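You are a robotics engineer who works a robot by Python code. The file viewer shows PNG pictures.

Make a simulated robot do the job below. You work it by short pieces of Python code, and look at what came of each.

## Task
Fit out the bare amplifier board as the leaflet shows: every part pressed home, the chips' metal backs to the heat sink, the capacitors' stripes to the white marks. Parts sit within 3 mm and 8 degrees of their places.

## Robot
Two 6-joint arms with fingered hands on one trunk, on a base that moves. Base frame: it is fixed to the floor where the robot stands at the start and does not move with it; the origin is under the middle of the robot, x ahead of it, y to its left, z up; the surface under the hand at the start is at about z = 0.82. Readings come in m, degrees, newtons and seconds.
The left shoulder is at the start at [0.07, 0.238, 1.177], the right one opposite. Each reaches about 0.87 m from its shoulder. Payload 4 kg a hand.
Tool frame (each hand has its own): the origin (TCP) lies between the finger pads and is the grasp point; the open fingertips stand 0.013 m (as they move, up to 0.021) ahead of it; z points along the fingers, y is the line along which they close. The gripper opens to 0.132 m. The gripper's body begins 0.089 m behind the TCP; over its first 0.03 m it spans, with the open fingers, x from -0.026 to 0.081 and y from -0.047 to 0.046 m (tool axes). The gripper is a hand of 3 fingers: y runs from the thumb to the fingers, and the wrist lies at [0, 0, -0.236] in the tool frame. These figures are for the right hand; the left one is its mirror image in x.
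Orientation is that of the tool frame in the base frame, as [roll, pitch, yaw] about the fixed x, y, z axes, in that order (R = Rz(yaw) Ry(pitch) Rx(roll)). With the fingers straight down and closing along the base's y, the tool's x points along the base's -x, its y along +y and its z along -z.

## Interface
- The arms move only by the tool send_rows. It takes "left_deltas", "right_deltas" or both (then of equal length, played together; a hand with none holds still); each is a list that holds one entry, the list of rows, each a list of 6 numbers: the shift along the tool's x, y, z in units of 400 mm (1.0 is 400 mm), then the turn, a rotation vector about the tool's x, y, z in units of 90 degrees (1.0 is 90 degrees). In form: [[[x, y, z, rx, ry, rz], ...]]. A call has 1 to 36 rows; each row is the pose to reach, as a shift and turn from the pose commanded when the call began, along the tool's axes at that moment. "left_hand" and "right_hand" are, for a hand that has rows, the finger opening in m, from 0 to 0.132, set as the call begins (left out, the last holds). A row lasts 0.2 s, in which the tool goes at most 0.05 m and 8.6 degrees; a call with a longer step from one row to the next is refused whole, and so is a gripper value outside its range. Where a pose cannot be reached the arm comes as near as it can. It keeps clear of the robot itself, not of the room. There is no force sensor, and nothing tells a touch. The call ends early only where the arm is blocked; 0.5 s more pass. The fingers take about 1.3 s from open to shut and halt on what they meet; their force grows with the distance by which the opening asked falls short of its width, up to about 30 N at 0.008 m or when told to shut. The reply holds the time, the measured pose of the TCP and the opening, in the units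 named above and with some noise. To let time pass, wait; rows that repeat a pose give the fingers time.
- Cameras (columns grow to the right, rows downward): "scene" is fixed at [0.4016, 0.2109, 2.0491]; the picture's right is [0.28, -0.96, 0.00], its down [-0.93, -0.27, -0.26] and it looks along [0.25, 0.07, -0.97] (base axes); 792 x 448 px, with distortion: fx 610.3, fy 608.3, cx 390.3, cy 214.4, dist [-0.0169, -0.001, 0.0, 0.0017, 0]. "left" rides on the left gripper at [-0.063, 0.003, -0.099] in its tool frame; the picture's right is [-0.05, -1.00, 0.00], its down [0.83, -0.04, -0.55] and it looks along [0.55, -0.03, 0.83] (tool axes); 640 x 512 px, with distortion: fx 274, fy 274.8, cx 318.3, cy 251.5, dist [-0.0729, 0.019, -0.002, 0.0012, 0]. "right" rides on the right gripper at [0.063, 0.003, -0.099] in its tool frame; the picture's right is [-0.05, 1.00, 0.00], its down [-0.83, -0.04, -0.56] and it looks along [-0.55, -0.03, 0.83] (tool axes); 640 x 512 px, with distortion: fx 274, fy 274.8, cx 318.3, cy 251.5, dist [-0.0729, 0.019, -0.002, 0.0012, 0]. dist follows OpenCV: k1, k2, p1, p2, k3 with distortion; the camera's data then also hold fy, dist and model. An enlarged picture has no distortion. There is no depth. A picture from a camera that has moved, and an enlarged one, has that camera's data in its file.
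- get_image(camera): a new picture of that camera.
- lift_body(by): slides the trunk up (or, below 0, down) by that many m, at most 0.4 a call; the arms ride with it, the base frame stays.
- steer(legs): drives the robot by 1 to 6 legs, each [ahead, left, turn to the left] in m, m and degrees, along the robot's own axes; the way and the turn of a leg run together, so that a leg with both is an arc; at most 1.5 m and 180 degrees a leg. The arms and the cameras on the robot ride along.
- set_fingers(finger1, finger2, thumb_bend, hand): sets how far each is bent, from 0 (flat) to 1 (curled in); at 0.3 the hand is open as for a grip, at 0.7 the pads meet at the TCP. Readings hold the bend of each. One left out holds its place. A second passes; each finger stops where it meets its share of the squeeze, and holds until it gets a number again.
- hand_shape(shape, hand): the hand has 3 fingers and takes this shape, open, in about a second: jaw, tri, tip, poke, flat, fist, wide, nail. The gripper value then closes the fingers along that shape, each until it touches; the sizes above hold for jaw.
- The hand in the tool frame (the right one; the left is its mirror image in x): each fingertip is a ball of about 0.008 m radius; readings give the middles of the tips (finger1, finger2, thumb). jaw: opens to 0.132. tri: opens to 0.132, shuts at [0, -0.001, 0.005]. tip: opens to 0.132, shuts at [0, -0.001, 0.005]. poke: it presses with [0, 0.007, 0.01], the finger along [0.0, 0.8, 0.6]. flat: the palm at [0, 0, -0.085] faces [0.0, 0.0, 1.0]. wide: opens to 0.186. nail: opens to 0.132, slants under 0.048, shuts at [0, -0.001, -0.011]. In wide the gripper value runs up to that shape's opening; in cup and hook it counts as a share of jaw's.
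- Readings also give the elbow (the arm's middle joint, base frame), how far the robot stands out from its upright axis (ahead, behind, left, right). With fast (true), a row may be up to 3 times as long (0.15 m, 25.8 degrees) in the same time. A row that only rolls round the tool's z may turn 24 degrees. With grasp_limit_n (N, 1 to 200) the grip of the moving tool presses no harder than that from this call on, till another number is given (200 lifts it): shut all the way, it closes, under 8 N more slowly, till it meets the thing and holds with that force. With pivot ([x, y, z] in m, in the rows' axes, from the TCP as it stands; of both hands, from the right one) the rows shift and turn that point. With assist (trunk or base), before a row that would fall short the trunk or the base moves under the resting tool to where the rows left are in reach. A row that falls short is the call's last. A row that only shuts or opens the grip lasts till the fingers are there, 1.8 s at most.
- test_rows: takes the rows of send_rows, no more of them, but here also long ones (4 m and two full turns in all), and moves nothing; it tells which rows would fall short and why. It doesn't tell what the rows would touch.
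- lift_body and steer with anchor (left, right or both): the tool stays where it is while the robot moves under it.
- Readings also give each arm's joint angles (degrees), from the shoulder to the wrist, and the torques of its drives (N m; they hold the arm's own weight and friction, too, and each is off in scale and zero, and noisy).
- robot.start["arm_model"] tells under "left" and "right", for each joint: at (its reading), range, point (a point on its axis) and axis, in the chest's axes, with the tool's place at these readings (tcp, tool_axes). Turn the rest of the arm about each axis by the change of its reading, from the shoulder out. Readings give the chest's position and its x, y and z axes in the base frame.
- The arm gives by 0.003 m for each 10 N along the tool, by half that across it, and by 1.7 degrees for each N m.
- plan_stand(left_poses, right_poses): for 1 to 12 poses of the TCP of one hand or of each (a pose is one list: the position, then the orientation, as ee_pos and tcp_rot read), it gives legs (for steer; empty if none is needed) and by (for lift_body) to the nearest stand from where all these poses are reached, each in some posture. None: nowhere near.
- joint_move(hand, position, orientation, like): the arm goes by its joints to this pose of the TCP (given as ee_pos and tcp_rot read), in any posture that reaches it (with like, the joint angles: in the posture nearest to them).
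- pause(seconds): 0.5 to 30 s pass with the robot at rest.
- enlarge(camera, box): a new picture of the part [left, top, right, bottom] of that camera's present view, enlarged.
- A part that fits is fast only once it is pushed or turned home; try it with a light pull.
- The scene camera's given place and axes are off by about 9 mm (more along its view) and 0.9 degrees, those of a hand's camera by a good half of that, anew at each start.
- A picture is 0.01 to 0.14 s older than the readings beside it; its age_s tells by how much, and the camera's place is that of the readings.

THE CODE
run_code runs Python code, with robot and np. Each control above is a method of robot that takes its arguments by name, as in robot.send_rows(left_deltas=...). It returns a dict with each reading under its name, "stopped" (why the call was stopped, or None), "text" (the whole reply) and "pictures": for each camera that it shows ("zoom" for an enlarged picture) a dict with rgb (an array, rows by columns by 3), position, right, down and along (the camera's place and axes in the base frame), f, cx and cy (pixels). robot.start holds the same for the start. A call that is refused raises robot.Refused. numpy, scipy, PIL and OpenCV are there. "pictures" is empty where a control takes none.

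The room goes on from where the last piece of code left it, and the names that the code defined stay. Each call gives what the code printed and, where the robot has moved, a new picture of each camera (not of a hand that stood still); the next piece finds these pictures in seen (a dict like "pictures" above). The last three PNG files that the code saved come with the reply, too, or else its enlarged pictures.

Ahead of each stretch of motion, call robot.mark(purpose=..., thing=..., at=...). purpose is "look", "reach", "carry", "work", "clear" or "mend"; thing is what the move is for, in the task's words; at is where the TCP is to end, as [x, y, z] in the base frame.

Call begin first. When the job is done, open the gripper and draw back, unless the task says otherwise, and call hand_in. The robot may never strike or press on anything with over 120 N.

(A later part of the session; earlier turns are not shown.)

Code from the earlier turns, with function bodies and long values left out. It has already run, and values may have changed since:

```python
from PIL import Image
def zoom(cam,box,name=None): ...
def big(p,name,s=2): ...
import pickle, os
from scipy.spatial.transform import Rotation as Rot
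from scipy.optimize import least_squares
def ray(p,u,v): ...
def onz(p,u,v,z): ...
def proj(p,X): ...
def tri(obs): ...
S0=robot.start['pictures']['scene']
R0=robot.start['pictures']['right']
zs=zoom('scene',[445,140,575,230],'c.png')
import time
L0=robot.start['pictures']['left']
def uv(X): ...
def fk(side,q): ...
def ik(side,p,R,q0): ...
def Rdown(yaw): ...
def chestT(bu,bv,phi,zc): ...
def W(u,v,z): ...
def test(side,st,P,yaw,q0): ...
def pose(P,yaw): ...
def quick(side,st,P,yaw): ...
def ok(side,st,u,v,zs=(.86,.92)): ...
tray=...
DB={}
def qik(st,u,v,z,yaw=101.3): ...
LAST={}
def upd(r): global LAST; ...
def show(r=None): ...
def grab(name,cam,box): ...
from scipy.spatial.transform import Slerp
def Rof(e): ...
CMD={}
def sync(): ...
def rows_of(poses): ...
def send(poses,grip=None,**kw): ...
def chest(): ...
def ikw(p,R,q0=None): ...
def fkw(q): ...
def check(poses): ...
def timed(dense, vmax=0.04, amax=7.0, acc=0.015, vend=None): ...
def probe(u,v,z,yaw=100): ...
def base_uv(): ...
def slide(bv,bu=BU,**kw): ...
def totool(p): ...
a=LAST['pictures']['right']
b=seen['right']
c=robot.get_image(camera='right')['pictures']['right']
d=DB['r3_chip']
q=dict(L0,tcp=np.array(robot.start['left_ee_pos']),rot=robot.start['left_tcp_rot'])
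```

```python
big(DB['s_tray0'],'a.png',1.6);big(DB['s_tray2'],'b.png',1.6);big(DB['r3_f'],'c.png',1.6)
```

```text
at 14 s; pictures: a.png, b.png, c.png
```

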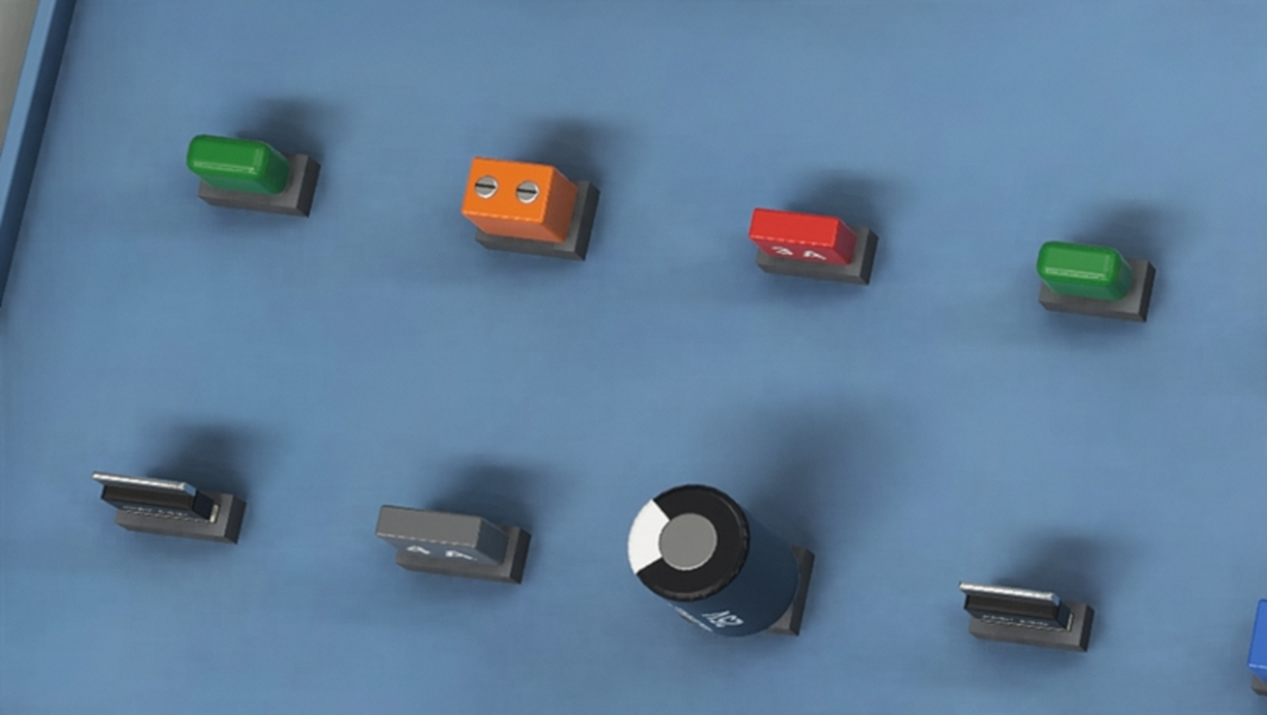

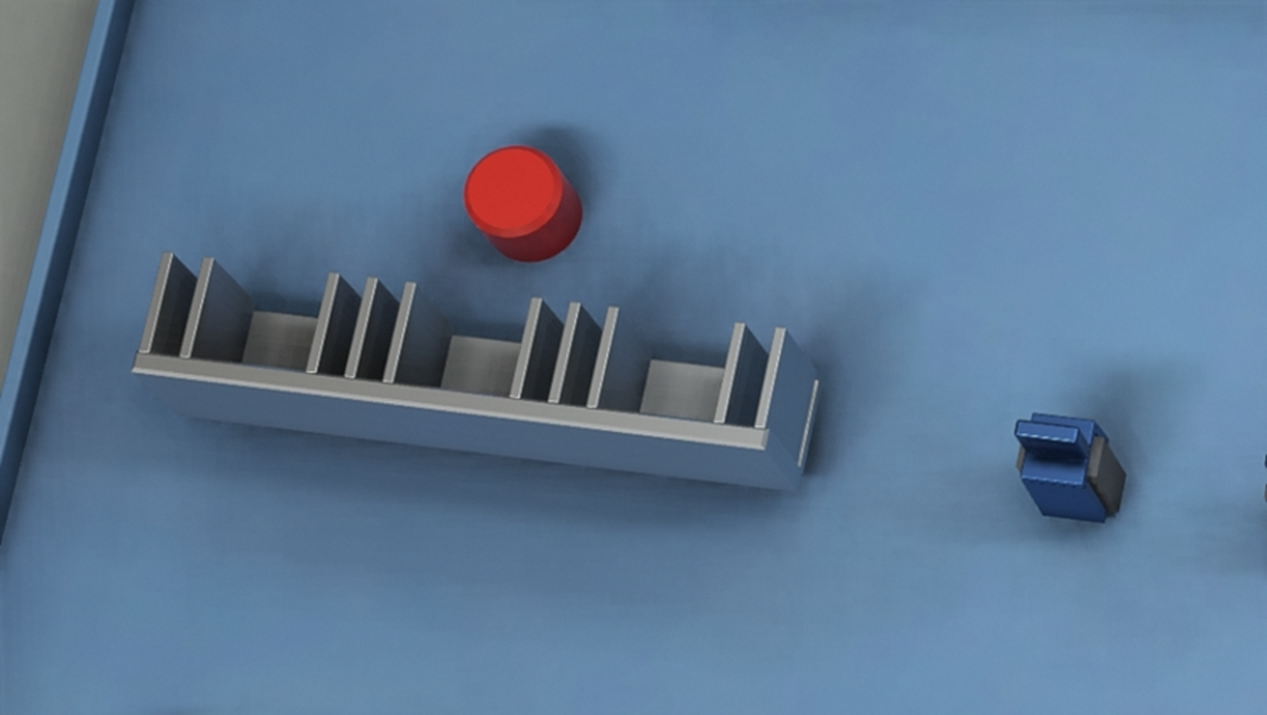

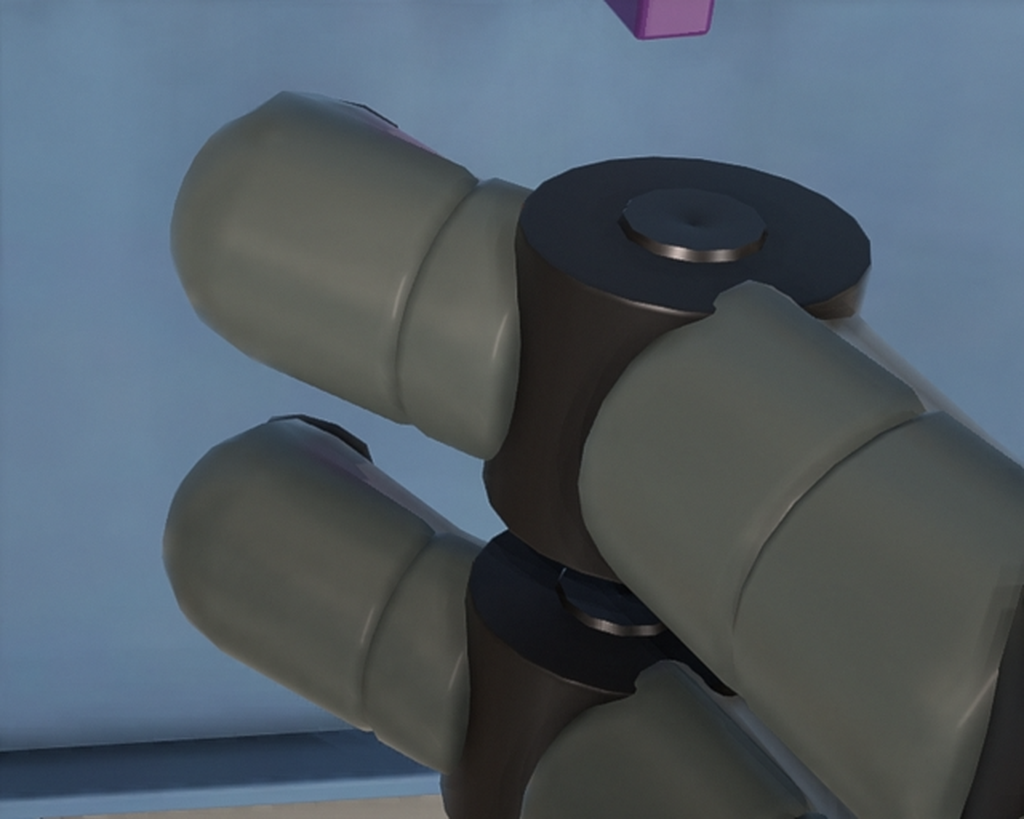

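```python
DB['zs']=dict(zs,cam='scene')
for k in DB:
    if k.startswith('s_'): DB[k]['cam']='scene'
CAM0=np.array([.063,.003,-.099]); 
Rm=np.mean([np.stack([totool(DB[k])[a] for a in('right','down','along')],1) for k in ('r0_tray1','r1_sink','r2_tray','r3_chip')],0); RC0=Rot.from_matrix(Rm).as_matrix()
RS0=Rot.from_matrix(np.stack([S0[a] for a in('right','down','along')],1)).as_matrix()
PAR={};PRI={};OBS=[];EXTRA=[]
def par(n,v,s=None):
    if n not in PAR: PAR[n]=np.atleast_1d(np.array(v,float)); 
    if s is not None: PRI[n]=(np.atleast_1d(np.array(v,float)),np.array(s,float))
par('mt',[0,0,0],.004); par('mr',[0,0,0],.008); par('st',[0,0,0],.012); par('sr',[0,0,0],.016)
def toolpose(name,P=PAR):
    p=DB[name]; g=name.split('_')[0]; R=Rof(p['rot']); t=p['tcp']
    if 'd'+g in P: d=P['d'+g]; R=Rot.from_rotvec(d[3:]).as_matrix()@R; t=t+d[:3]
    return t,R
def camof(name,P=PAR,tool=False):
    p=DB[name]
    if p['cam']=='scene': R=Rot.from_rotvec(P['sr']).as_matrix()@RS0; o=S0['position']+P['st']
    else:
        R=Rot.from_rotvec(P['mr']).as_matrix()@RC0; o=CAM0+P['mt']
        if not tool: t,Rt_=toolpose(name,P); R=Rt_@R; o=t+Rt_@o
    q=dict(p); q.update(position=o,right=R[:,0],down=R[:,1],along=R[:,2]); return q
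def usepose(name):
    if DB[name]['cam']!='scene': par('d'+name.split('_')[0],np.zeros(6),[.0006]*3+[.002]*3)
def ob(view,fn,px,s=1.6,sig=2.,tag=''):
    usepose(view); OBS.append((view,fn,(np.array(px,float)+.5)/s-.5,sig/s,tag))
def frame(yaw): 
    c,s_=np.cos(yaw),np.sin(yaw); return np.array([[c,-s_,0],[s_,c,0],[0,0,1]])
par('tyaw',np.radians(8.7)); par('z0',.823); par('hz',.007)
def TP(n,du=0,dv=0,z=0): return lambda P: np.r_[P['c_'+n],0]+frame(P['tyaw'][0])@np.array([du(P) if callable(du) else du,dv(P) if callable(dv) else dv,z(P) if callable(z) else z])
kind=dict(chip1='chip',chip2='chip',chip3='chip',bridge='bridge',capA='cap',capB='cap',relay='relay',g1='film',g2='film',t1='term',t2='term',f3='fuse',f1='fuse',tone='tone')
for n,(u,v) in tray.items(): par('c_'+n,W(u+.008,v+.012,0)[:2],.03)
for k in set(kind.values()): par('h_'+k,[.006,.012],.01); par('b_'+k,[.004,.01,.025],.02)
def holder(view,n,lev,pts):
    k=kind[n]
    for (a,b),px in pts.items(): ob(view,TP(n,lambda P,a=a:a*P['h_'+k][0],lambda P,b=b:b*P['h_'+k][1],(lambda P:P['z0'][0]+P['hz'][0]) if lev=='t' else (lambda P:P['z0'][0])),px,tag=f'{n} h{lev} {a}{b}')
def body(view,n,pts,sig=3):
    k=kind[n]
    for (a,b),px in pts.items(): ob(view,TP(n,lambda P,a=a:a*P['b_'+k][0],lambda P,b=b:b*P['b_'+k][1],lambda P:P['z0'][0]+P['b_'+k][2]),px,sig=sig,tag=f'{n} b {a}{b}')
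def free(n,obs,init,s=1.6):
    par('p_'+n,init)
    for view,px in obs: ob(view,lambda P:P['p_'+n],px,s=(1 if view=='zs' else s),sig=(1.2 if view=='zs' else 2),tag=n)
mm,mp,pm,pp_,cc=(-1,-1),(-1,1),(1,-1),(1,1),(0,0)
holder('r3_chip','chip3','t',{mp:(421,224),pp_:(550,213),pm:(574,532),mm:(454,541)}); holder('r3_chip','chip3','b',{mp:(425,197),pp_:(548,186)})
holder('r0_tray1','chip3','t',{mm:(574,307),pm:(552,378),mp:(753,263)}); holder('r0_tray1','chip3','b',{mm:(527,307),pm:(506,377)})
holder('s_tray1','chip3','b',{mm:(1042,618),pm:(1049,574),mp:(929,606)})
holder('r0_tray2','tone','t',{mm:(395,208),pm:(377,270),mp:(607,163)}); holder('r0_tray2','tone','b',{mm:(357,202),pm:(341,263),mp:(568,156)})
body('r0_tray2','tone',{mm:(526,246),pm:(513,288),mp:(731,201),pp_:(718,244)})
holder('r0_tray2','f1','t',{mm:(841,109),pm:(817,179),mp:(999,74)}); holder('r0_tray2','f1','b',{mm:(795,102),pm:(771,171),mp:(953,68)})
holder('r3_tone','tone','t',{mp:(419,189),pp_:(559,177),mm:(373,614)}); holder('r3_tone','tone','b',{mp:(388,166),pp_:(524,155),mm:(345,580)})
body('r3_tone','tone',{mp:(558,289),pp_:(660,277),mm:(499,716),pm:(592,708)},5)
holder('r3_f1','f1','t',{mp:(415,193),pp_:(592,175),mm:(370,618),pm:(533,602)}); holder('r3_f1','f1','b',{mp:(375,207),mm:(333,615)})
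body('r3_f1','f1',{mp:(532,200),pp_:(649,190),mm:(485,582),pm:(594,573)},5)
holder('r1_c','tone','t',{mp:(280,241),pp_:(267,290)}); holder('r1_c','tone','b',{mp:(298,245),pp_:(286,293)}); body('r1_c','tone',{mm:(42,110),pm:(35,147),mp:(203,222),pp_:(195,259)})
holder('r1_c','f1','t',{mp:(549,427),pp_:(532,476)}); holder('r1_c','f1','b',{mp:(560,429),pp_:(545,477)}); body('r1_c','f1',{mm:(417,364),pm:(408,396),mp:(506,425),pp_:(496,457)})
body('r1_c','t2',{mm:(701,549),pm:(681,604),mp:(778,600),pp_:(756,655)}); holder('r1_c','t2','b',{mp:(817,599),pp_:(787,662)})
body('r1_c','relay',{mm:(845,168),pm:(815,247),pp_:(901,317)}); holder('r1_c','relay','b',{mp:(968,257),pp_:(930,344)})
holder('s_tray1','tone','b',{mm:(1112,283),mp:(964,268),pm:(1119,236)}); body('s_tray1','tone',{pp_:(964,195),pm:(1104,210),mp:(960,224),mm:(1101,239)})
holder('s_tray1','f1','b',{mm:(808,247),pm:(816,193),mp:(700,236)}); body('s_tray1','f1',{pp_:(704,171),pm:(794,180),mp:(700,201),mm:(790,210)})
body('s_tray1','t2',{pp_:(421,120),pm:(505,128),mp:(413,177),mm:(497,185)}); holder('s_tray1','t2','b',{mm:(521,222),pm:(533,147),mp:(418,211)})
holder('s_tray1','g2','b',{mm:(241,179),pm:(251,121),mp:(138,169)}); body('s_tray1','g2',{cc:(172,116)})
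holder('s_tray1','chip2','b',{mm:(181,510),pm:(189,465),mp:(68,498)})
body('s_tray1','relay',{pp_:(355,457),pm:(446,466),mp:(344,525),mm:(435,534)}); holder('s_tray1','relay','b',{mm:(463,566),pm:(479,480),mp:(352,554)})
body('s_tray1','capB',{cc:(671,512)}); holder('s_tray1','capB','b',{mm:(751,602),pm:(765,517)}); holder('r1_c','capB','b',{mp:(695,34),pp_:(662,131)})
holder('s_tray0','g1','b',{mm:(309,216),pm:(320,161),mp:(208,205)}); body('s_tray0','g1',{cc:(226,153)})
holder('s_tray0','t1','b',{mm:(585,260),pm:(599,187),mp:(484,249)}); body('s_tray0','t1',{cc:(506.5,189)})
holder('s_tray0','f3','b',{mm:(868,284),pm:(879,234),mp:(763,272)}); body('s_tray0','f3',{pp_:(754,208),pm:(841,217),mp:(749,236),mm:(836,245)})
holder('s_tray0','chip1','b',{mm:(237,543),pm:(246,501),mp:(125,530)})
body('s_tray0','bridge',{pp_:(383,505),pm:(482,516),mp:(376,535),mm:(475,545)}); holder('s_tray0','bridge','b',{mm:(520,583),pm:(531,533),mp:(404,569)})
body('s_tray0','capA',{cc:(688,541)}); holder('s_tray0','capA','b',{mm:(799,635),pm:(815,552)})
body('r1_a','bridge',{pm:(490,119),mp:(620,163),pp_:(593,199)}); holder('r1_a','bridge','b',{mm:(494,41),pm:(453,101)})
holder('r1_a','chip1','b',{mm:(769,272),pm:(734,318)}); holder('r1_a','t1','b',{mm:(245,421),pm:(194,498)}); body('r1_a','t1',{cc:(275,530.5)})
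holder('r1_a','g1','b',{mm:(504,620),pm:(465,670)}); body('r1_a','g1',{cc:(546,717)})
c3=W(.65,.27,.84)
free('c3_tabp',[('r3_chip',(505,333)),('r0_tray1',(863,312)),('s_tray1',(932,555))],c3); free('c3_tabm',[('r3_chip',(529,614)),('r0_tray1',(710,350)),('s_tray1',(1028,565))],c3)
free('c3_bmp',[('r3_chip',(451,305)),('r0_tray1',(826,284))],c3); free('c3_bmm',[('r3_chip',(477,583)),('r0_tray1',(671,322))],c3)
sk=W(.83,.58,.85)
free('sk_tm',[('r1_sink',(228,119)),('s_tray2',(765,449))],sk); free('sk_tp',[('r1_sink',(941,549)),('s_tray2',(132,371))],sk); free('sk_bm',[('r1_sink',(256,56)),('s_tray2',(796,491))],sk)
free('sk_fm',[('r1_sink',(157,262)),('s_tray2',(781,329))],sk); free('sk_fp',[('r1_sink',(839,657)),('s_tray2',(167,254))],sk)
free('sk_gm',[('r1_sink',(443,428)),('s_tray2',(537,299))],sk); free('sk_gp',[('r1_sink',(584,509)),('s_tray2',(411,284))],sk)
free('red',[('r1_sink',(453,552)),('s_tray2',(513,188))],sk); free('clip1',[('r1_clips',(826,668)),('s_tray2',(1047,429))],sk); free('clip3',[('r1_clips',(127,246)),('r0_tray2',(945,730))],sk)
bd=W(.85,-.1,.84)
for n,a,b in [('vol',(457,319),(589,327)),('bass',(544,327),(394,370)),('treb',(632,335),(203,411)),('sh1',(358,86),(888,667)),('sh2',(618,110),(358,771))]: free(n,[('zs',a),('r0_boardL',b)],bd)
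par('rad',.008,.0005)
def ball(view,c,pts,s=1.6):
    def fn(P):
        q=camof(view,P,tool=True); out=[]
        for px in pts:
            o,d=ray(q,(px[0]+.5)/s-.5,(px[1]+.5)/s-.5); out.append((np.linalg.norm(np.cross(np.array(c)-o,d))-P['rad'][0])/.0008)
        return np.array(out)
    EXTRA.append(fn)
ball('r3_f',[.012,.0248,.005],[(171,235),(183,180),(215,135),(195,308),(240,350)]); ball('r3_f',[-.012,.0248,.005],[(163,545),(180,485),(215,447),(185,615),(225,650)])
ball('r3_fing',[0,-.026,.004],[(330,385),(322,350),(295,320),(255,309),(320,425)])
def solve(only=None,verbose=True):
    names=[n for n in PAR if only is None or n in only]; sz=[len(PAR[n]) for n in names]
    def un(x):
        P=dict(PAR); i=0
        for n,k in zip(names,sz): P[n]=x[i:i+k]; i+=k
        return P
    views=sorted(set(o[0] for o in OBS))
    def f(x):
        P=un(x); C={v:camof(v,P) for v in views}
        r=[(proj(C[v],fn(P))[0]-px)/sg for v,fn,px,sg,_ in OBS]
        r+=[(P[n]-m)/s for n,(m,s) in PRI.items()]; r+=[e(P) for e in EXTRA]
        return np.concatenate(r)
    s=least_squares(f,np.concatenate([PAR[n] for n in names]),loss='soft_l1',x_scale='jac',max_nfev=40)
    PAR.update(un(s.x)); r=s.fun[:2*len(OBS)].reshape(-1,2)
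    cov=np.linalg.pinv(s.jac.T@s.jac); sd=un(np.sqrt(np.diag(cov)))
    if verbose:
        print('rms',np.sqrt((r**2).mean()))
        for o,e in zip(OBS,r):
            if np.abs(e).max()>2.2: print('  ',o[0],o[4],e)
    return sd
t0=time.time(); sd=solve(); print(time.time()-t0)
for n in PAR:
    if n.startswith('c_'): print(n,uv(np.r_[PAR[n],0])[:2],(sd[n]*1000).round(1))
    elif n.startswith('p_'): print(n,uv(PAR[n]),(sd[n]*1000).round(1))
    else: print(n,(PAR[n]*1000).round(1),(sd[n]*1000).round(1))
print([e(PAR).round(1) for e in EXTRA])
```

```text
rms 3.15770870303984
   s_tray1 chip3 hb -11 [ 2.3206 -0.5388]
   s_tray1 f1 hb 1-1 [-0.3974  2.5694]
   r3_chip c3_bmp [0.3162 7.9158]
   r0_tray1 c3_bmp [ 2.9254 -0.3002]
   r3_chip c3_bmm [ 0.3258 14.1957]
   r0_tray1 c3_bmm [-2.9541 -0.5151]
   s_tray2 sk_tm [ 2.759  -2.0215]
   s_tray2 sk_tp [ 0.478  -4.2061]
   s_tray2 sk_fm [ 0.493  -2.6952]
   r1_sink sk_fp [-3.6183  0.3703]
   s_tray2 sk_fp [-1.1669  3.2045]
   s_tray2 sk_gm [-2.5163 -0.2897]
   r1_sink sk_gp [-5.3465  0.0464]
   s_tray2 sk_gp [-2.5745  0.8176]
   r1_sink red [-4.5519  0.2413]
   s_tray2 red [-19.4564  16.3761]
   r1_clips clip1 [22.3065  0.6219]
   s_tray2 clip1 [-5.6722  1.9006]
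   r1_clips clip3 [ 6.4537 -0.1023]
   zs vol [ -5.2615 -18.1547]
   zs bass [ -2.8841 -20.2141]
   zs treb [ -0.7028 -16.1684]
   zs sh1 [5.2126 8.2677]
   zs sh2 [ 3.4775 32.3665]
   r0_boardL sh2 [2.7146 0.4012]
65.06350445747375
mt [0.4 0.5 3. ] [1.9 0.7 3.6]
mr [-0.5  0.4  3.1] [2.7 2.9 3.6]
st [2.6 4.5 2.8] [5.1 5.4 4.9]
sr [ 2.9 -2.4  8.3] [4.3 4.1 3.6]
tyaw [169.] [3.8]
z0 [823.4] [4.6]
hz [7.7] [0.2]
c_chip1 [0.6601 0.6453] [2.3 2.1]
c_bridge [0.6578 0.5831] [2.2 1.9]
c_capA [0.6555 0.5202] [2.2 1.8]
c_chip2 [0.6529 0.4579] [2.1 1.6]
c_relay [0.6507 0.3952] [2.  1.4]
c_capB [0.6485 0.3327] [2.  1.4]
c_chip3 [0.6461 0.2696] [2.  1.3]
c_g1 [0.7358 0.6427] [2.5 2.3]
c_t1 [0.7335 0.5802] [2.4 2. ]
c_f3 [0.731  0.5172] [2.3 1.9]
c_g2 [0.7286 0.4551] [2.3 1.7]
c_t2 [0.7264 0.3922] [2.2 1.5]
c_f1 [0.7236 0.3298] [2.2 1.5]
c_tone [0.7216 0.2674] [2.2 1.4]
c_c1 [0.827 0.452] [30. 30.]
c_c2 [0.823 0.397] [30. 30.]
c_c3 [0.82  0.342] [30. 30.]
c_sink [0.833 0.585] [30. 30.]
c_red [0.878 0.58 ] [30. 30.]
c_w1 [0.948 0.542] [30. 30.]
c_w2 [0.608 0.192] [30. 30.]
h_tone [ 5.  16.1] [0.1 0.1]
b_tone [ 3.3 14.8 31.9] [0.1 0.1 0.3]
h_film [ 6.3 11.3] [0.2 0.2]
b_film [ 4.  10.  22.5] [20.  20.   1.2]
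h_chip [ 4.7 12.1] [0.1 0.1]
b_chip [ 4. 10. 25.] [20. 20. 20.]
h_bridge [ 5.5 12.8] [0.2 0.3]
b_bridge [ 3.3 10.7 25.3] [0.2 0.2 1. ]
h_relay [ 9.3 12.1] [0.3 0.2]
b_relay [ 7.3  9.8 23.7] [0.2 0.2 1.1]
h_term [ 8.3 11.1] [0.2 0.2]
b_term [ 6.3  9.1 23.3] [0.3 0.2 0.8]
h_fuse [ 5.6 11.6] [0.1 0.1]
b_fuse [ 3.4  9.5 22.3] [0.1 0.1 0.4]
h_cap [ 9.1 12.2] [0.2 0.2]
b_cap [ 4. 10. 47.] [20.  20.   1.8]
dr3 [ 2.9  2.7 -2.9  5.2 -6.6 -3.3] [2.  2.9 1.7 4.7 5.  2.7]
dr0 [-0.1 -0.9  0.9  0.   0.1 -0.9] [0.6 1.4 1.3 1.9 1.9 2.1]
dr1 [  1.    0.1  -1.2   0.9  -0.8 -10.9] [1.5 0.6 1.6 2.1 2.1 3.5]
p_c3_tabp [0.6478 0.2795 0.8523] [2.  1.3 4.5]
p_c3_tabm [0.6472 0.2598 0.8526] [2.  1.3 4.5]
p_c3_bmp [0.6441 0.279  0.8468] [2.  2.1 5.1]
p_c3_bmm [0.6432 0.258  0.8464] [2.  2.6 5.4]
p_sk_tm [0.8203 0.5138 0.8543] [3.9 2.3 8.7]
p_sk_tp [0.8301 0.6615 0.8437] [ 5.7  7.6 14.8]
p_sk_bm [0.8177 0.5135 0.8319] [2.6 2.  5. ]
p_sk_fm [0.8471 0.5144 0.8585] [2.8 2.1 5.1]
p_sk_fp [0.8426 0.6437 0.8787] [ 7.2  9.7 17.9]
p_sk_gm [0.8454 0.5675 0.8661] [3.1 2.4 6.3]
p_sk_gp [0.8429 0.5921 0.8747] [ 4.   6.3 11.9]
p_red [0.8545 0.575  0.8877] [ 61.7  39.1 119.7]
p_clip1 [0.8298 0.4575 0.8497] [10.9  7.1 35.9]
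p_clip3 [0.8218 0.3423 0.8619] [2.5 1.7 4.6]
p_vol [ 0.8184 -0.1025  0.8403] [21.4  4.6 33.6]
p_bass [ 0.8201 -0.1404  0.838 ] [16.9  2.3 25.7]
p_treb [ 0.8158 -0.1766  0.8447] [17.1  2.5 25. ]
p_sh1 [ 0.8957 -0.0591  0.863 ] [15.1  5.3 18. ]
p_sh2 [ 0.8715 -0.1597  0.8911] [41.5  2.5 46.1]
rad [8.3] [0.5]
[array([ 0.9, -1.4, -3.8,  3.3,  4.6]), array([ 0.4, -2.3, -4.3,  2.8,  3.8]), array([ 2.4, -0.3, -3.2, -4.8,  5.2])]
at 14 s; pictures: none, as the robot has not moved
```

```python
def solve(only=None,verbose=True,iters=8,robust=True):
    names=[n for n in PAR if only is None or n in only]; sz=[len(PAR[n]) for n in names]
    def un(x):
        P=dict(PAR); i=0
        for n,k in zip(names,sz): P[n]=x[i:i+k]; i+=k
        return P
    views=sorted(set(o[0] for o in OBS))
    def f(x):
        P=un(x); C={v:camof(v,P) for v in views}
        r=[(proj(C[v],fn(P))[0]-px)/sg for v,fn,px,sg,_ in OBS]
        r+=[(P[n]-m)/s for n,(m,s) in PRI.items()]; r+=[e(P) for e in EXTRA]
        return np.concatenate(r)
    x=np.concatenate([PAR[n] for n in names])
    for it in range(iters):
        r=f(x); 
        if it<4:
            J=np.stack([(f(x+1e-6*e)-r)/1e-6 for e in np.eye(len(x))],1)
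        w=np.ones(len(r)) if (it<2 or not robust) else np.sqrt(np.minimum(1,2/np.maximum(np.abs(r),1e-9)))
        Jw=J*w[:,None]; dx=np.linalg.lstsq(Jw,-r*w,rcond=None)[0]; x=x+dx
    PAR.update(un(x)); r=f(x)[:2*len(OBS)].reshape(-1,2)
    sd=un(np.sqrt(np.diag(np.linalg.pinv(Jw.T@Jw))))
    if verbose:
        print('rms',np.sqrt((r**2).mean()),'step',np.abs(dx).max())
        for o,e in zip(OBS,r):
            if np.abs(e).max()>2.2: print('  ',o[0],o[4],e)
    return sd
def report(sd,names=None):
  for n in (names or PAR):
    if n.startswith('c_'): print(n,(uv(np.r_[PAR[n],0])[:2]*1000).round(1),(sd[n]*1000).round(1))
    elif n.startswith('p_'): print(n,(uv(PAR[n])*1000).round(1),(sd[n]*1000).round(1))
    else: print(n,(PAR[n]*1000).round(1),(sd[n]*1000).round(1))
sd=solve(); report(sd); print([e(PAR).round(1) for e in EXTRA])
```

```text
rms 0.47321386018159817 step 5.339011313665423e-10
   s_tray1 f1 hb 1-1 [-0.4608  2.3943]
mt [ 3.1 -0.6  5.7] [0.7 0.4 1. ]
mr [-6.8  3.5  4.7] [1.7 2.  2.1]
st [-5.8  9.5 -5.1] [3.8 2.9 2.1]
sr [-1.4 -8.2 15.3] [2.3 3.2 2.1]
tyaw [172.6] [2.7]
z0 [825.] [1.2]
hz [7.6] [0.1]
c_chip1 [653.4 642.6] [0.9 0.8]
c_bridge [651.6 580.8] [0.8 0.8]
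c_capA [649.8 518.4] [0.8 0.7]
c_chip2 [647.8 456.9] [0.7 0.6]
c_relay [646.1 394.6] [0.6 0.5]
c_capB [644.3 332.6] [0.6 0.6]
c_chip3 [642.4 270.6] [0.5 0.5]
c_g1 [728.4 640.4] [0.9 0.9]
c_t1 [726.7 578.5] [0.8 0.8]
c_f3 [724.7 516.3] [0.8 0.7]
c_g2 [722.9 454.6] [0.7 0.7]
c_t2 [721.1 392.3] [0.6 0.6]
c_f1 [719.1 330.5] [0.6 0.5]
c_tone [717.3 268.5] [0.6 0.5]
c_c1 [827. 452.] [30. 30.]
c_c2 [823. 397.] [30. 30.]
c_c3 [820. 342.] [30. 30.]
c_sink [833. 585.] [30. 30.]
c_red [878. 580.] [30. 30.]
c_w1 [948. 542.] [30. 30.]
c_w2 [608. 192.] [30. 30.]
h_tone [ 5. 16.] [0.1 0.1]
b_tone [ 3.2 14.7 31.4] [0.1 0.1 0.2]
h_film [ 6.3 11.2] [0.2 0.2]
b_film [ 4.  10.  22.5] [20. 20.  1.]
h_chip [ 4.6 12. ] [0.  0.1]
b_chip [ 4. 10. 25.] [20. 20. 20.]
h_bridge [ 5.5 12.7] [0.2 0.2]
b_bridge [ 3.3 10.6 25.2] [0.2 0.2 1. ]
h_relay [ 9.2 11.9] [0.2 0.2]
b_relay [ 7.3  9.7 24.1] [0.2 0.2 0.9]
h_term [ 8.3 11. ] [0.1 0.2]
b_term [ 6.3  9.  23.5] [0.2 0.2 0.7]
h_fuse [ 5.5 11.5] [0.1 0. ]
b_fuse [ 3.3  9.5 22.2] [0.1 0.1 0.3]
h_cap [ 9.  11.9] [0.2 0.2]
b_cap [ 4.  10.  47.2] [20.  20.   1.7]
dr3 [ 0.1 -0.2  0.1 -0.7 -0.  -0.4] [0.5 0.6 0.5 1.8 1.8 1.4]
dr0 [-0.  -0.   0.2  0.5 -0.3  0.9] [0.6 0.6 0.5 1.6 1.8 1.4]
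dr1 [-0.1  0.2 -0.3 -0.7  0.8 -0.8] [0.6 0.6 0.5 1.7 1.8 1.5]
p_c3_tabp [644.  280.4 853.6] [0.5 0.5 1.2]
p_c3_tabm [643.4 260.8 853.7] [0.5 0.5 1.2]
p_c3_bmp [640.4 280.6 846.6] [0.5 0.5 1.2]
p_c3_bmm [639.7 260.7 846.6] [0.5 0.5 1.2]
p_sk_tm [810.3 512.5 862.7] [1.1 0.8 2.4]
p_sk_tp [814.5 652.4 862.1] [1.9 2.6 5.5]
p_sk_bm [810.1 512.9 834.5] [1.1 0.8 2.4]
p_sk_fm [837.9 513.7 863.1] [1.1 0.8 2.3]
p_sk_fp [840.8 648.7 865.4] [1.7 2.  4.1]
p_sk_gm [839.1 567.4 864. ] [1.3 1.1 2.9]
p_sk_gp [839.9 595.4 863.8] [1.4 1.4 3.3]
p_red [873.  586.3 839.3] [1.4 1.3 3. ]
p_clip1 [820.9 452.6 863.1] [0.9 0.7 2. ]
p_clip3 [816.6 342.5 863.8] [0.7 0.6 1.3]
p_vol [803.7 -99.  854.7] [1.5 0.8 2.6]
p_bass [ 803.9 -134.8  854.5] [1.7 0.8 2.9]
p_treb [ 804.  -170.8  854.1] [2.  0.8 3.2]
p_sh1 [905.  -54.8 845. ] [1.5 0.9 2.2]
p_sh2 [ 905.2 -164.5  844.6] [1.9 0.9 2.7]
rad [8.4] [0.2]
[array([ 0.3, -0.2, -0.6,  0.4,  0.4]), array([ 0.1,  0. , -0.1, -0. , -0.4]), array([ 0.1, -0.1,  0.1,  0.4,  0.8])]
at 14 s; pictures: none, as the robot has not moved
```

```python
DB['s_boardb']=dict(zoom('scene',[490,145,570,190]),cam='scene'); big(DB['s_boardb'],'a.png',1.6)
big(DB['r0_boardR'],'b.png',1.6); big(DB['s_board2'],'c.png',1.6)
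def onplane(q,px,axis,val,s=1.6):
    o,d=ray(q,(px[0]+.5)/s-.5,(px[1]+.5)/s-.5); return o+d*(val-o[axis])/d[axis]
q=camof('r3_fing',tool=True)
for n,px,x in [('f1 DIP',(877,268),.0225),('f2 DIP',(836,458),-.0015),('th DIP',(121,421),.0115)]: print(n,onplane(q,px,0,x)*1000)
DB['r3_raw']=dict(seen['right'],tcp=DB['r3_chip']['tcp'],rot=DB['r3_chip']['rot'],cam='right'); q=camof('r3_raw',tool=True)
for n,px,x in [('f1 PIP',(514,284),.0235),('th PIP',(130,331),.013)]: print(n,onplane(q,px,0,x,1)*1000)
q=camof('r3_fing',tool=True); print([onplane(q,px,0,.0215)*1000 for px in [(787,272),(966,280)]])
```

```text
f1 DIP [ 22.5     37.1979 -16.016 ]
f2 DIP [ -1.5     37.9445 -13.6218]
th DIP [ 11.5    -33.4332 -18.6263]
f1 PIP [ 23.5     45.6143 -46.7386]
th PIP [ 13.     -50.0715 -46.674 ]
[array([ 21.5   ,  29.8157, -14.1248]), array([ 21.5   ,  44.8049, -17.2394])]
at 14 s; pictures: a.png, b.png, c.png
```

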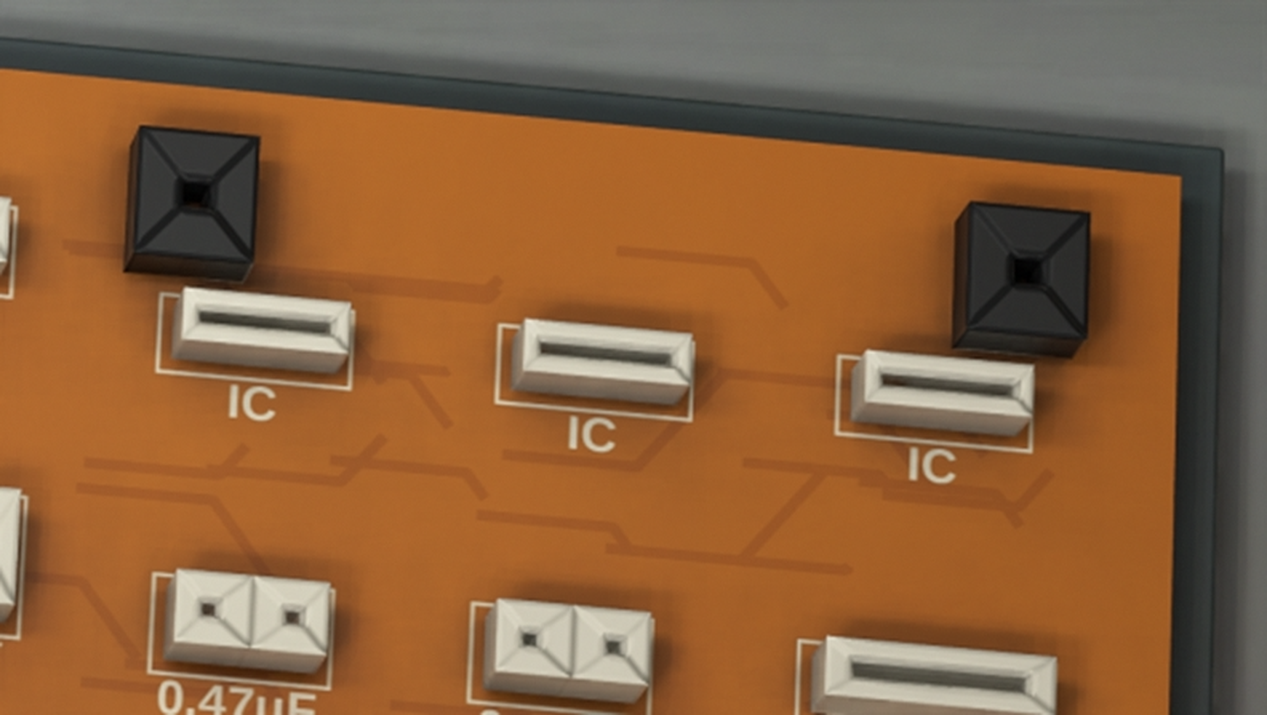

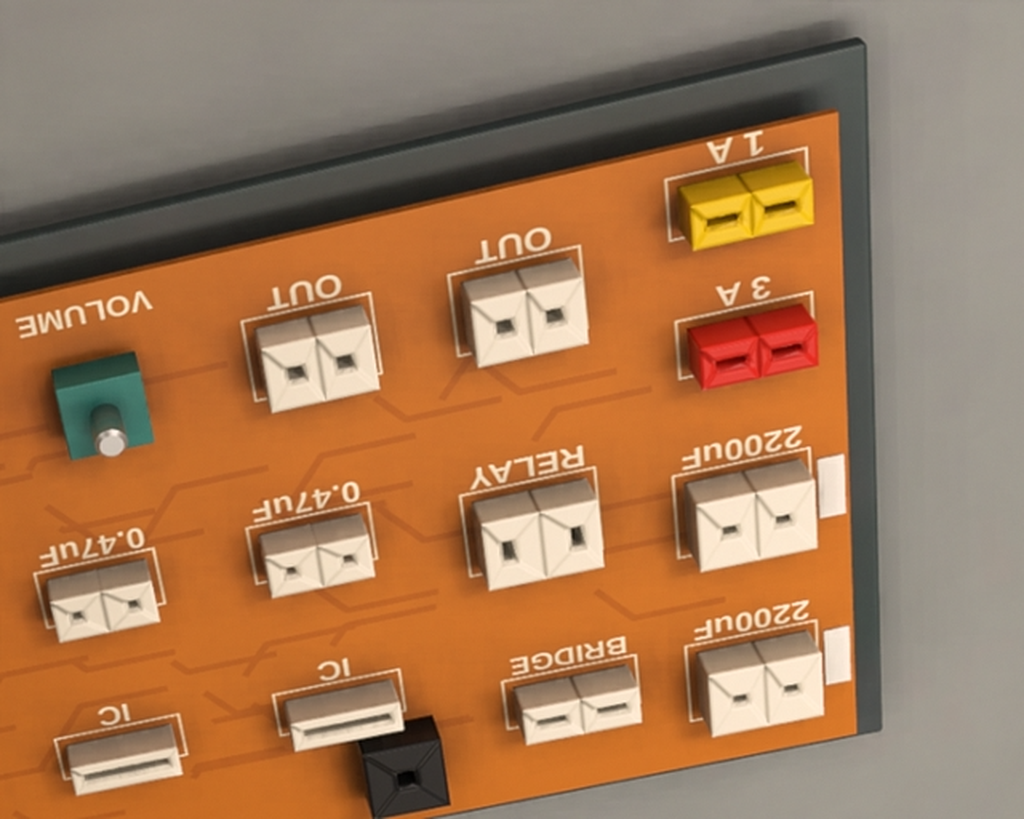

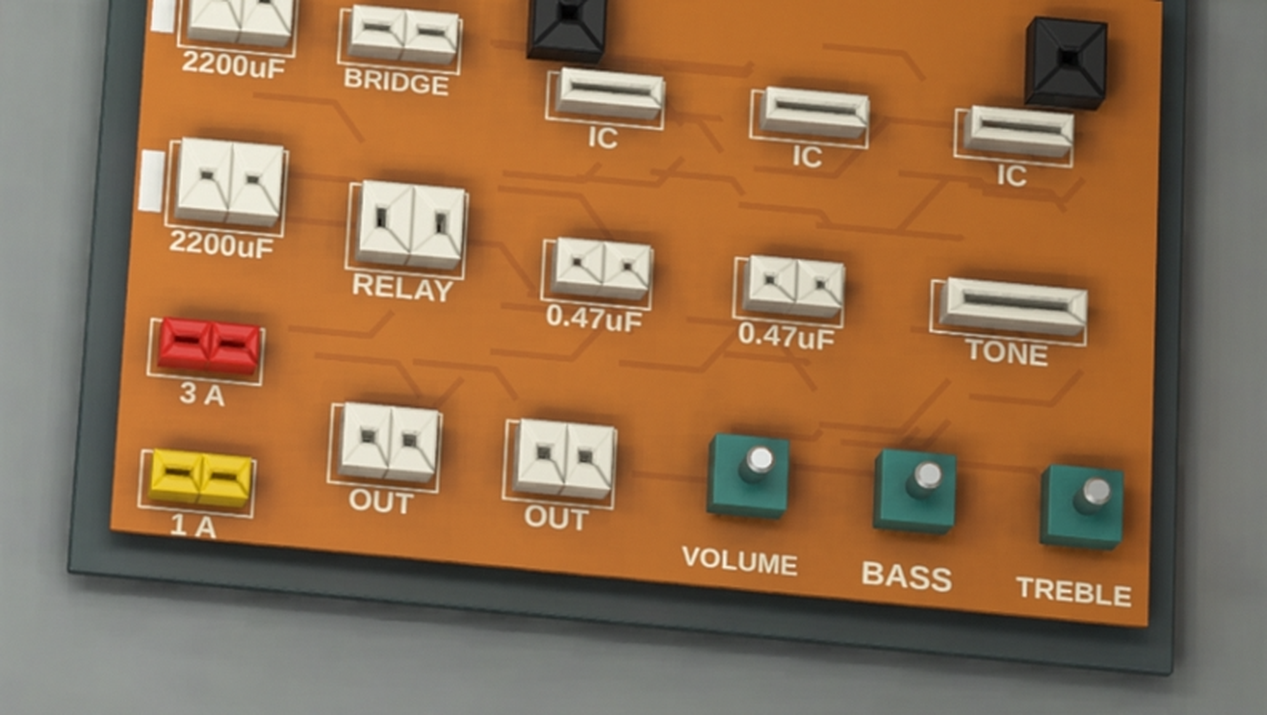

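```python
par('byaw',np.radians(11.3)); par('zb',.837); par('sz',.008); par('szh',.009)
def BP(n,du=0,dv=0,z=0): return lambda P: np.r_[P['c_'+n],0]+frame(P['byaw'][0])@np.array([du(P) if callable(du) else du,dv(P) if callable(dv) else dv,z(P) if callable(z) else z])
skind=dict(IC1='ic',IC2='ic',IC3='ic',SH1='sh',SH2='sh',FM1='fm',FM2='fm',CP1='cp',CP2='cp',BR='br',RL='rl',TN='tn',F3='fu',F1='fu',O1='ou',O2='ou',BD='bd')
for n in skind: par('c_'+n,W(.85,-.08,0)[:2])
for k in set(skind.values()): par('s_'+k,[.005,.011],.2); par('k_'+k,[.006,.012],.2)
def sock(view,n,lev,pts,sig=2.):
    k=skind[n]; key=('k_' if lev=='k' else 's_')+k; hz='szh' if k=='sh' else 'sz'
    for (a,b),px in pts.items(): ob(view,BP(n,lambda P,a=a:a*P[key][0],lambda P,b=b:b*P[key][1],(lambda P:P['zb'][0]+P[hz][0]) if lev=='t' else (lambda P:P['zb'][0])),px,sig=sig,tag=f'{n} {lev} {a}{b}')
v_='s_boardb'
sock(v_,'IC1','t',{pp_:(184,287),pm:(352,301),mp:(181,338),mm:(349,353)},3); sock(v_,'IC1','k',{pp_:(161,293),mp:(157,371),mm:(351,388)})
sock(v_,'IC2','t',{pp_:(525,318),pm:(693,333),mp:(522,369),mm:(691,384)},3); sock(v_,'IC2','k',{pp_:(500,324),mp:(496,402),mm:(691,420)})
sock(v_,'IC3','t',{pp_:(865,349),pm:(1035,365),mp:(863,400),mm:(1033,416)},3); sock(v_,'IC3','k',{pp_:(838,355),mp:(836,433),mm:(1031,451)})
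sock(v_,'SH1','t',{pp_:(140,125),pm:(261,136),mp:(134,247),mm:(255,258)},3); sock(v_,'SH1','b',{mp:(123,271)})
sock(v_,'SH2','t',{pp_:(970,201),pm:(1091,212),mp:(967,322),mm:(1088,334)},3); sock(v_,'SH2','b',{mp:(952,346),mm:(1073,357)})
sock(v_,'FM1','t',{pp_:(177,568),pm:(332,583),mp:(173,637),mm:(329,651)},3); sock(v_,'FM1','k',{pp_:(153,573),mp:(148,671),mm:(329,688)})
sock(v_,'FM2','t',{pp_:(498,598),pm:(653,613),mp:(495,667),mm:(651,681)},3); sock(v_,'FM2','k',{pp_:(473,602),mp:(469,701)}); sock(v_,'BD','k',{pm:(1181,176)})
v_='s_board2'
sock(v_,'CP2','k',{pp_:(170,141),mp:(166,225),mm:(282,236)}); sock(v_,'CP2','t',{pp_:(183,137),pm:(286,146),mp:(179,205),mm:(282,214)},3); sock(v_,'CP1','k',{mp:(178,45),mm:(294,56)})
sock(v_,'BR','k',{pp_:(341,8),mp:(338,61),mm:(459,72)}); sock(v_,'RL','k',{pp_:(351,183),mp:(347,266),mm:(463,277)}); sock(v_,'RL','t',{pp_:(364,179),pm:(466,188),mp:(360,247),mm:(463,257)},3)
sock(v_,'TN','k',{pp_:(934,280),mp:(931,330),mm:(1085,344)}); sock(v_,'F3','k',{pp_:(151,319),mp:(148,374),mm:(261,384)}); sock(v_,'F1','k',{pp_:(143,450),mp:(139,505),mm:(252,516)})
sock(v_,'O1','k',{pp_:(333,403),mp:(329,481),mm:(437,491)}); sock(v_,'O1','t',{pp_:(346,402),pm:(441,410),mp:(342,463),mm:(437,472)},3); sock(v_,'O2','k',{pp_:(507,419),mp:(503,497),mm:(613,507)}); sock(v_,'BD','k',{mp:(111,529),mm:(1148,626)})
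for n,px in dict(vol=(761,459),bass=(928,474),treb=(1097,490)).items(): free(n,[(v_,px)],bd)
v_='r0_boardR'
for n,(a,b,c,d,e) in dict(F1=((665,180),(806,148),(669,239),None,None),F3=((675,322),(812,292),(680,377),None,None),CP2=((672,478),(810,449),(679,557),(701,572),(818,548)),CP1=((685,650),(819,622),(691,719),(710,736),(824,714)),BR=((502,683),(637,655),(509,727),(526,744),(642,722)),RL=((459,497),(595,467),(470,575),(490,590),(605,566)),O1=((448,276),(580,246),(459,356),(479,368),(589,342)),O2=((241,322),(371,293),(255,401),(272,413),(380,388)),FM1=((246,529),(368,502),(256,585),(271,598),(375,576)),IC1=((272,696),(400,670),(280,737),(295,751),(405,729))).items():
    sock(v_,n,'k',{mm:a,mp:b,pm:c})
    if d: sock(v_,n,'t',{pm:d,pp_:e})
sock(v_,'BD','k',{mp:(838,112),pp_:(857,734)})
v_='r0_boardL'
for n,(a,b,c,d,e) in dict(IC3=((317,672),(440,647),(450,686),(336,728),(442,707)),IC2=((532,628),(658,602),(665,643),(553,684),(661,662)),TN=((248,522),(415,485),(427,531),(272,581),(420,549)),FM2=((511,461),(633,434),(643,490),(537,530),(638,507))).items():
    sock(v_,n,'k',{mm:a,mp:b,pp_:c}); sock(v_,n,'t',{pm:d,pp_:e})
sock(v_,'SH2','t',{pm:(330,810),pp_:(402,796)}); sock(v_,'SH1','t',{pm:(853,707),pp_:(931,692)}); sock(v_,'BD','k',{mm:(88,271)})
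sd=solve(); report(sd,[n for n in PAR if n[:2] in('s_','k_') or n[2:] in skind]+['byaw','zb','sz','szh','z0','tyaw','mt','mr','c_chip3','p_vol','p_bass','p_treb','dr3'])
```

```text
rms 0.4225816158581805 step 1.276720778265223e-10
   s_tray1 f1 hb 1-1 [-0.3873  2.4815]
c_IC1 [889.2 -65. ] [0.9 0.7]
c_IC2 [ 889.2 -110. ] [1.  0.8]
c_IC3 [ 889.3 -154.9] [1.  0.8]
c_SH1 [906.1 -55. ] [0.9 0.8]
c_SH2 [ 906.4 -165. ] [1.1 0.8]
c_FM1 [848.7 -65.1] [0.9 0.7]
c_FM2 [ 848.7 -107.1] [0.9 0.7]
c_CP1 [902.4  17. ] [0.9 0.7]
c_CP2 [860.4  16.9] [0.8 0.7]
c_BR [898.6 -18.9] [0.9 0.7]
c_RL [854.6 -23.1] [0.8 0.7]
c_TN [ 848.7 -155.1] [1.  0.8]
c_F3 [822.3  18.9] [0.8 0.7]
c_F1 [792.4  18.7] [0.7 0.6]
c_O1 [804.6 -21.2] [0.8 0.6]
c_O2 [804.7 -59.2] [0.8 0.7]
c_BD [852.4 -75. ] [0.9 0.7]
s_sh [8.6 8. ] [0.1 0.1]
k_sh [ 6. 12.] [200. 200.]
s_cp [ 7.9 11.2] [0.2 0.2]
k_cp [ 9.6 12.9] [0.2 0.1]
s_bd [ 5. 11.] [200. 200.]
k_bd [ 72.1 111.8] [0.2 0.3]
s_ou [ 6.9 10.1] [0.2 0.2]
k_ou [ 8.8 11.9] [0.1 0.1]
s_rl [ 7.9 11.1] [0.3 0.2]
k_rl [ 9.6 12.9] [0.2 0.2]
s_fm [ 4.7 10.1] [0.1 0.1]
k_fm [ 6.9 11.9] [0.1 0.1]
s_fu [ 5. 11.] [200. 200.]
k_fu [ 6.2 12.3] [0.1 0.1]
s_tn [ 3.8 14.9] [0.4 0.3]
k_tn [ 5.7 16.8] [0.2 0.2]
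s_ic [ 3.6 11.1] [0.1 0.1]
k_ic [ 5.5 12.9] [0.1 0.1]
s_br [ 4.3 11.5] [0.5 0.3]
k_br [ 6.1 13.4] [0.2 0.2]
byaw [198.4] [2.1]
zb [836.8] [1.4]
sz [8.] [0.2]
szh [7.8] [0.4]
z0 [824.9] [1.2]
tyaw [172.9] [2.7]
mt [ 3.2 -0.5  5.6] [0.7 0.4 1. ]
mr [-6.4  2.9  4.6] [1.6 1.9 2.1]
c_chip3 [642.5 270.5] [0.5 0.5]
p_vol [804.4 -99.1 854. ] [1.1 0.7 1.9]
p_bass [ 804.7 -135.   853.5] [1.2 0.8 2. ]
p_treb [ 804.8 -171.1  853.2] [1.3 0.8 2.1]
dr3 [ 0.3 -0.3 -0.  -0.5 -0.1 -0.5] [0.5 0.6 0.5 1.8 1.8 1.4]
at 14 s; pictures: none, as the robot has not moved
```

```python
from PIL import ImageDraw
def Rg(yaw_deg,lean=0.):
    # fingers down, thumb towards the robot, closing along heading yaw_deg; lean lifts the finger side
    R=Rdown(yaw_deg+90); return Rot.from_rotvec(-np.radians(lean)*R[:,0]).as_matrix()@R
print(uv(Rg(9.9,3)[:,1]),uv(Rg(9.9,3)[:,2]))
def path(wps,r=.03,n=200):
    # dense path from the commanded pose through waypoints (p,R), corners rounded
    pts=[(CMD['p'],CMD['R'])]+[(np.array(p),R) for p,R in wps]
    P=np.array([p for p,_ in pts]); out=[P[0]]; key=[0]
    for i in range(1,len(P)-1):
        a,b=P[i-1]-P[i],P[i+1]-P[i]; la,lb=np.linalg.norm(a),np.linalg.norm(b)
        ra=min(r,la*.5); rb=min(r,lb*.5); A=P[i]+a/max(la,1e-9)*ra; B=P[i]+b/max(lb,1e-9)*rb
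        for t in np.linspace(0,1,13): out.append((1-t)**2*A+2*t*(1-t)*P[i]+t*t*B)
        key.append(len(out)-7)
    out.append(P[-1]); key.append(len(out)-1); out=np.array(out)
    s=np.r_[0,np.cumsum(np.linalg.norm(np.diff(out,axis=0),axis=1)+1e-7)]
    sl=Slerp(s[key],Rot.from_matrix(np.array([R for _,R in pts])))
    ss=np.linspace(0,s[-1],n)
    return [(np.array([np.interp(x,s,out[:,i]) for i in range(3)]),sl(min(x,s[-1])).as_matrix()) for x in ss]
def blend(a=.5):
    CMD['p']=CMD['p']+a*(np.array(LAST['right_ee_pos'])-CMD['p'])
    CMD['R']=Rot.from_rotvec(a*Rot.from_matrix(Rof(LAST['right_tcp_rot'])@CMD['R'].T).as_rotvec()).as_matrix()@CMD['R']
def go(wps,grip=None,vmax=.04,acc=.012,r=.03,a=.5,test=True,**kw):
    poses=timed(path(wps,r),vmax=vmax,acc=acc)
    if test:
        t=robot.test_rows(right_deltas=[rows_of(poses)])['text']
        if 'short' in t: print(t); raise RuntimeError('not in reach')
    send(poses,grip,**kw); blend(a); return LAST
NG=[3]
def view(center,half=.03,name=None,cam='right'):
    # enlarged picture round a world point, stored with the present reading
    if name is None: NG[0]+=1; name='r%d_a'%NG[0]
    DB['tmp_']=dict(R0 if cam=='right' else S0,tcp=np.array(LAST['right_ee_pos']),rot=np.array(LAST['right_tcp_rot']),cam=cam); q=camof('tmp_')
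    c=proj(q,center)[0]; w=max(half*q['f']/((center-q['position'])@q['along']),43 if cam=='right' else 20); Wd,Hd=(640,512) if cam=='right' else (792,448)
    wx=w*Wd/Hd; x0=np.clip(c[0]-wx,0,Wd-2*wx); y0=np.clip(c[1]-w,0,Hd-2*w)
    grab(name,cam,[int(x0),int(y0),int(x0+2*wx),int(y0+2*w)]); return name
def boxlines(c,yaw,hu,hv,z0,z1,du=0,dv=0):
    F=frame(yaw); C=lambda a,b,z: np.r_[c[:2],0]+F@np.array([du+a*hu,dv+b*hv,z]); L=[]
    cs=[(-1,-1),(-1,1),(1,1),(1,-1)]
    for i in range(4):
        a,b=cs[i],cs[(i+1)%4]; L.append((C(*a,z1),C(*b,z1)))
        if z0!=z1: L+= [(C(*a,z0),C(*b,z0)),(C(*a,z0),C(*a,z1))]
    return L
def overlay(name,lines,fn='a.png',s=1.6,gain=1.0,pts=()):
    q=camof(name); a=DB[name]['rgb']
    if gain!=1: a=(255*(a/255.)**(1/gain)).astype(np.uint8)
    im=Image.fromarray(a); im=im.resize((int(im.width*s),int(im.height*s)),Image.LANCZOS); d=ImageDraw.Draw(im)
    for L in lines:
        e=(proj(q,np.array(L[:2]))+.5)*s-.5; d.line([tuple(e[0]),tuple(e[1])],fill=L[2] if len(L)>2 else (0,255,0),width=1)
    for X in pts:
        e=(proj(q,X)[0]+.5)*s-.5; d.ellipse([e[0]-3,e[1]-3,e[0]+3,e[1]+3],outline=(255,0,255))
    im.save(fn)
TY=np.degrees(PAR['tyaw'][0]); BY=np.degrees(PAR['byaw'][0]); Z0=PAR['z0'][0]; HT=Z0+PAR['hz'][0]
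PINCH=np.array([0,-.0005,.0045])
def tcp_for(pinch,R): return pinch-R@PINCH
def trayl(n):
    k=kind[n]; c=PAR['c_'+n]; return boxlines(c,PAR['tyaw'][0],*PAR['h_'+k],Z0,HT)
Rp=Rg(TY,3); G=tcp_for(np.r_[PAR['c_chip3'],HT+.0105],Rp)
robot.mark(purpose='reach',thing='chip',at=list(G))
go([(G+[0,0,.04],Rp),(G,Rp)],grip=.026,vmax=.025,acc=.008)
print(LAST['right_fingertips'])
n=view(np.r_[PAR['c_chip3'],HT+.01],.028); overlay(n,trayl('chip3'),gain=1.3)
```

```text
[ 0.9983 -0.0244  0.0523] [ 0.0523 -0.0013 -0.9986]
t 16.1 tcp uvz [0.6413 0.2689 0.8474] rot [177.3, 0.3, 100.1] w 0.0272 | base uv [0.1958 0.2219] phi 35.8 chest z 1.3925 | q [-6.6, -4.3, 0.0, 104.2, -6.1, -95.5, 35.8]
   err uvz mm [-1.5 -1.6 -0.1] rot [-0.29  0.31  0.19]
[[0.0113, 0.0206, 0.0041], [-0.013, 0.0215, 0.0058], [-0.0003, -0.0217, 0.0035]]
at 16 s; pictures: scene, right, a.png
```

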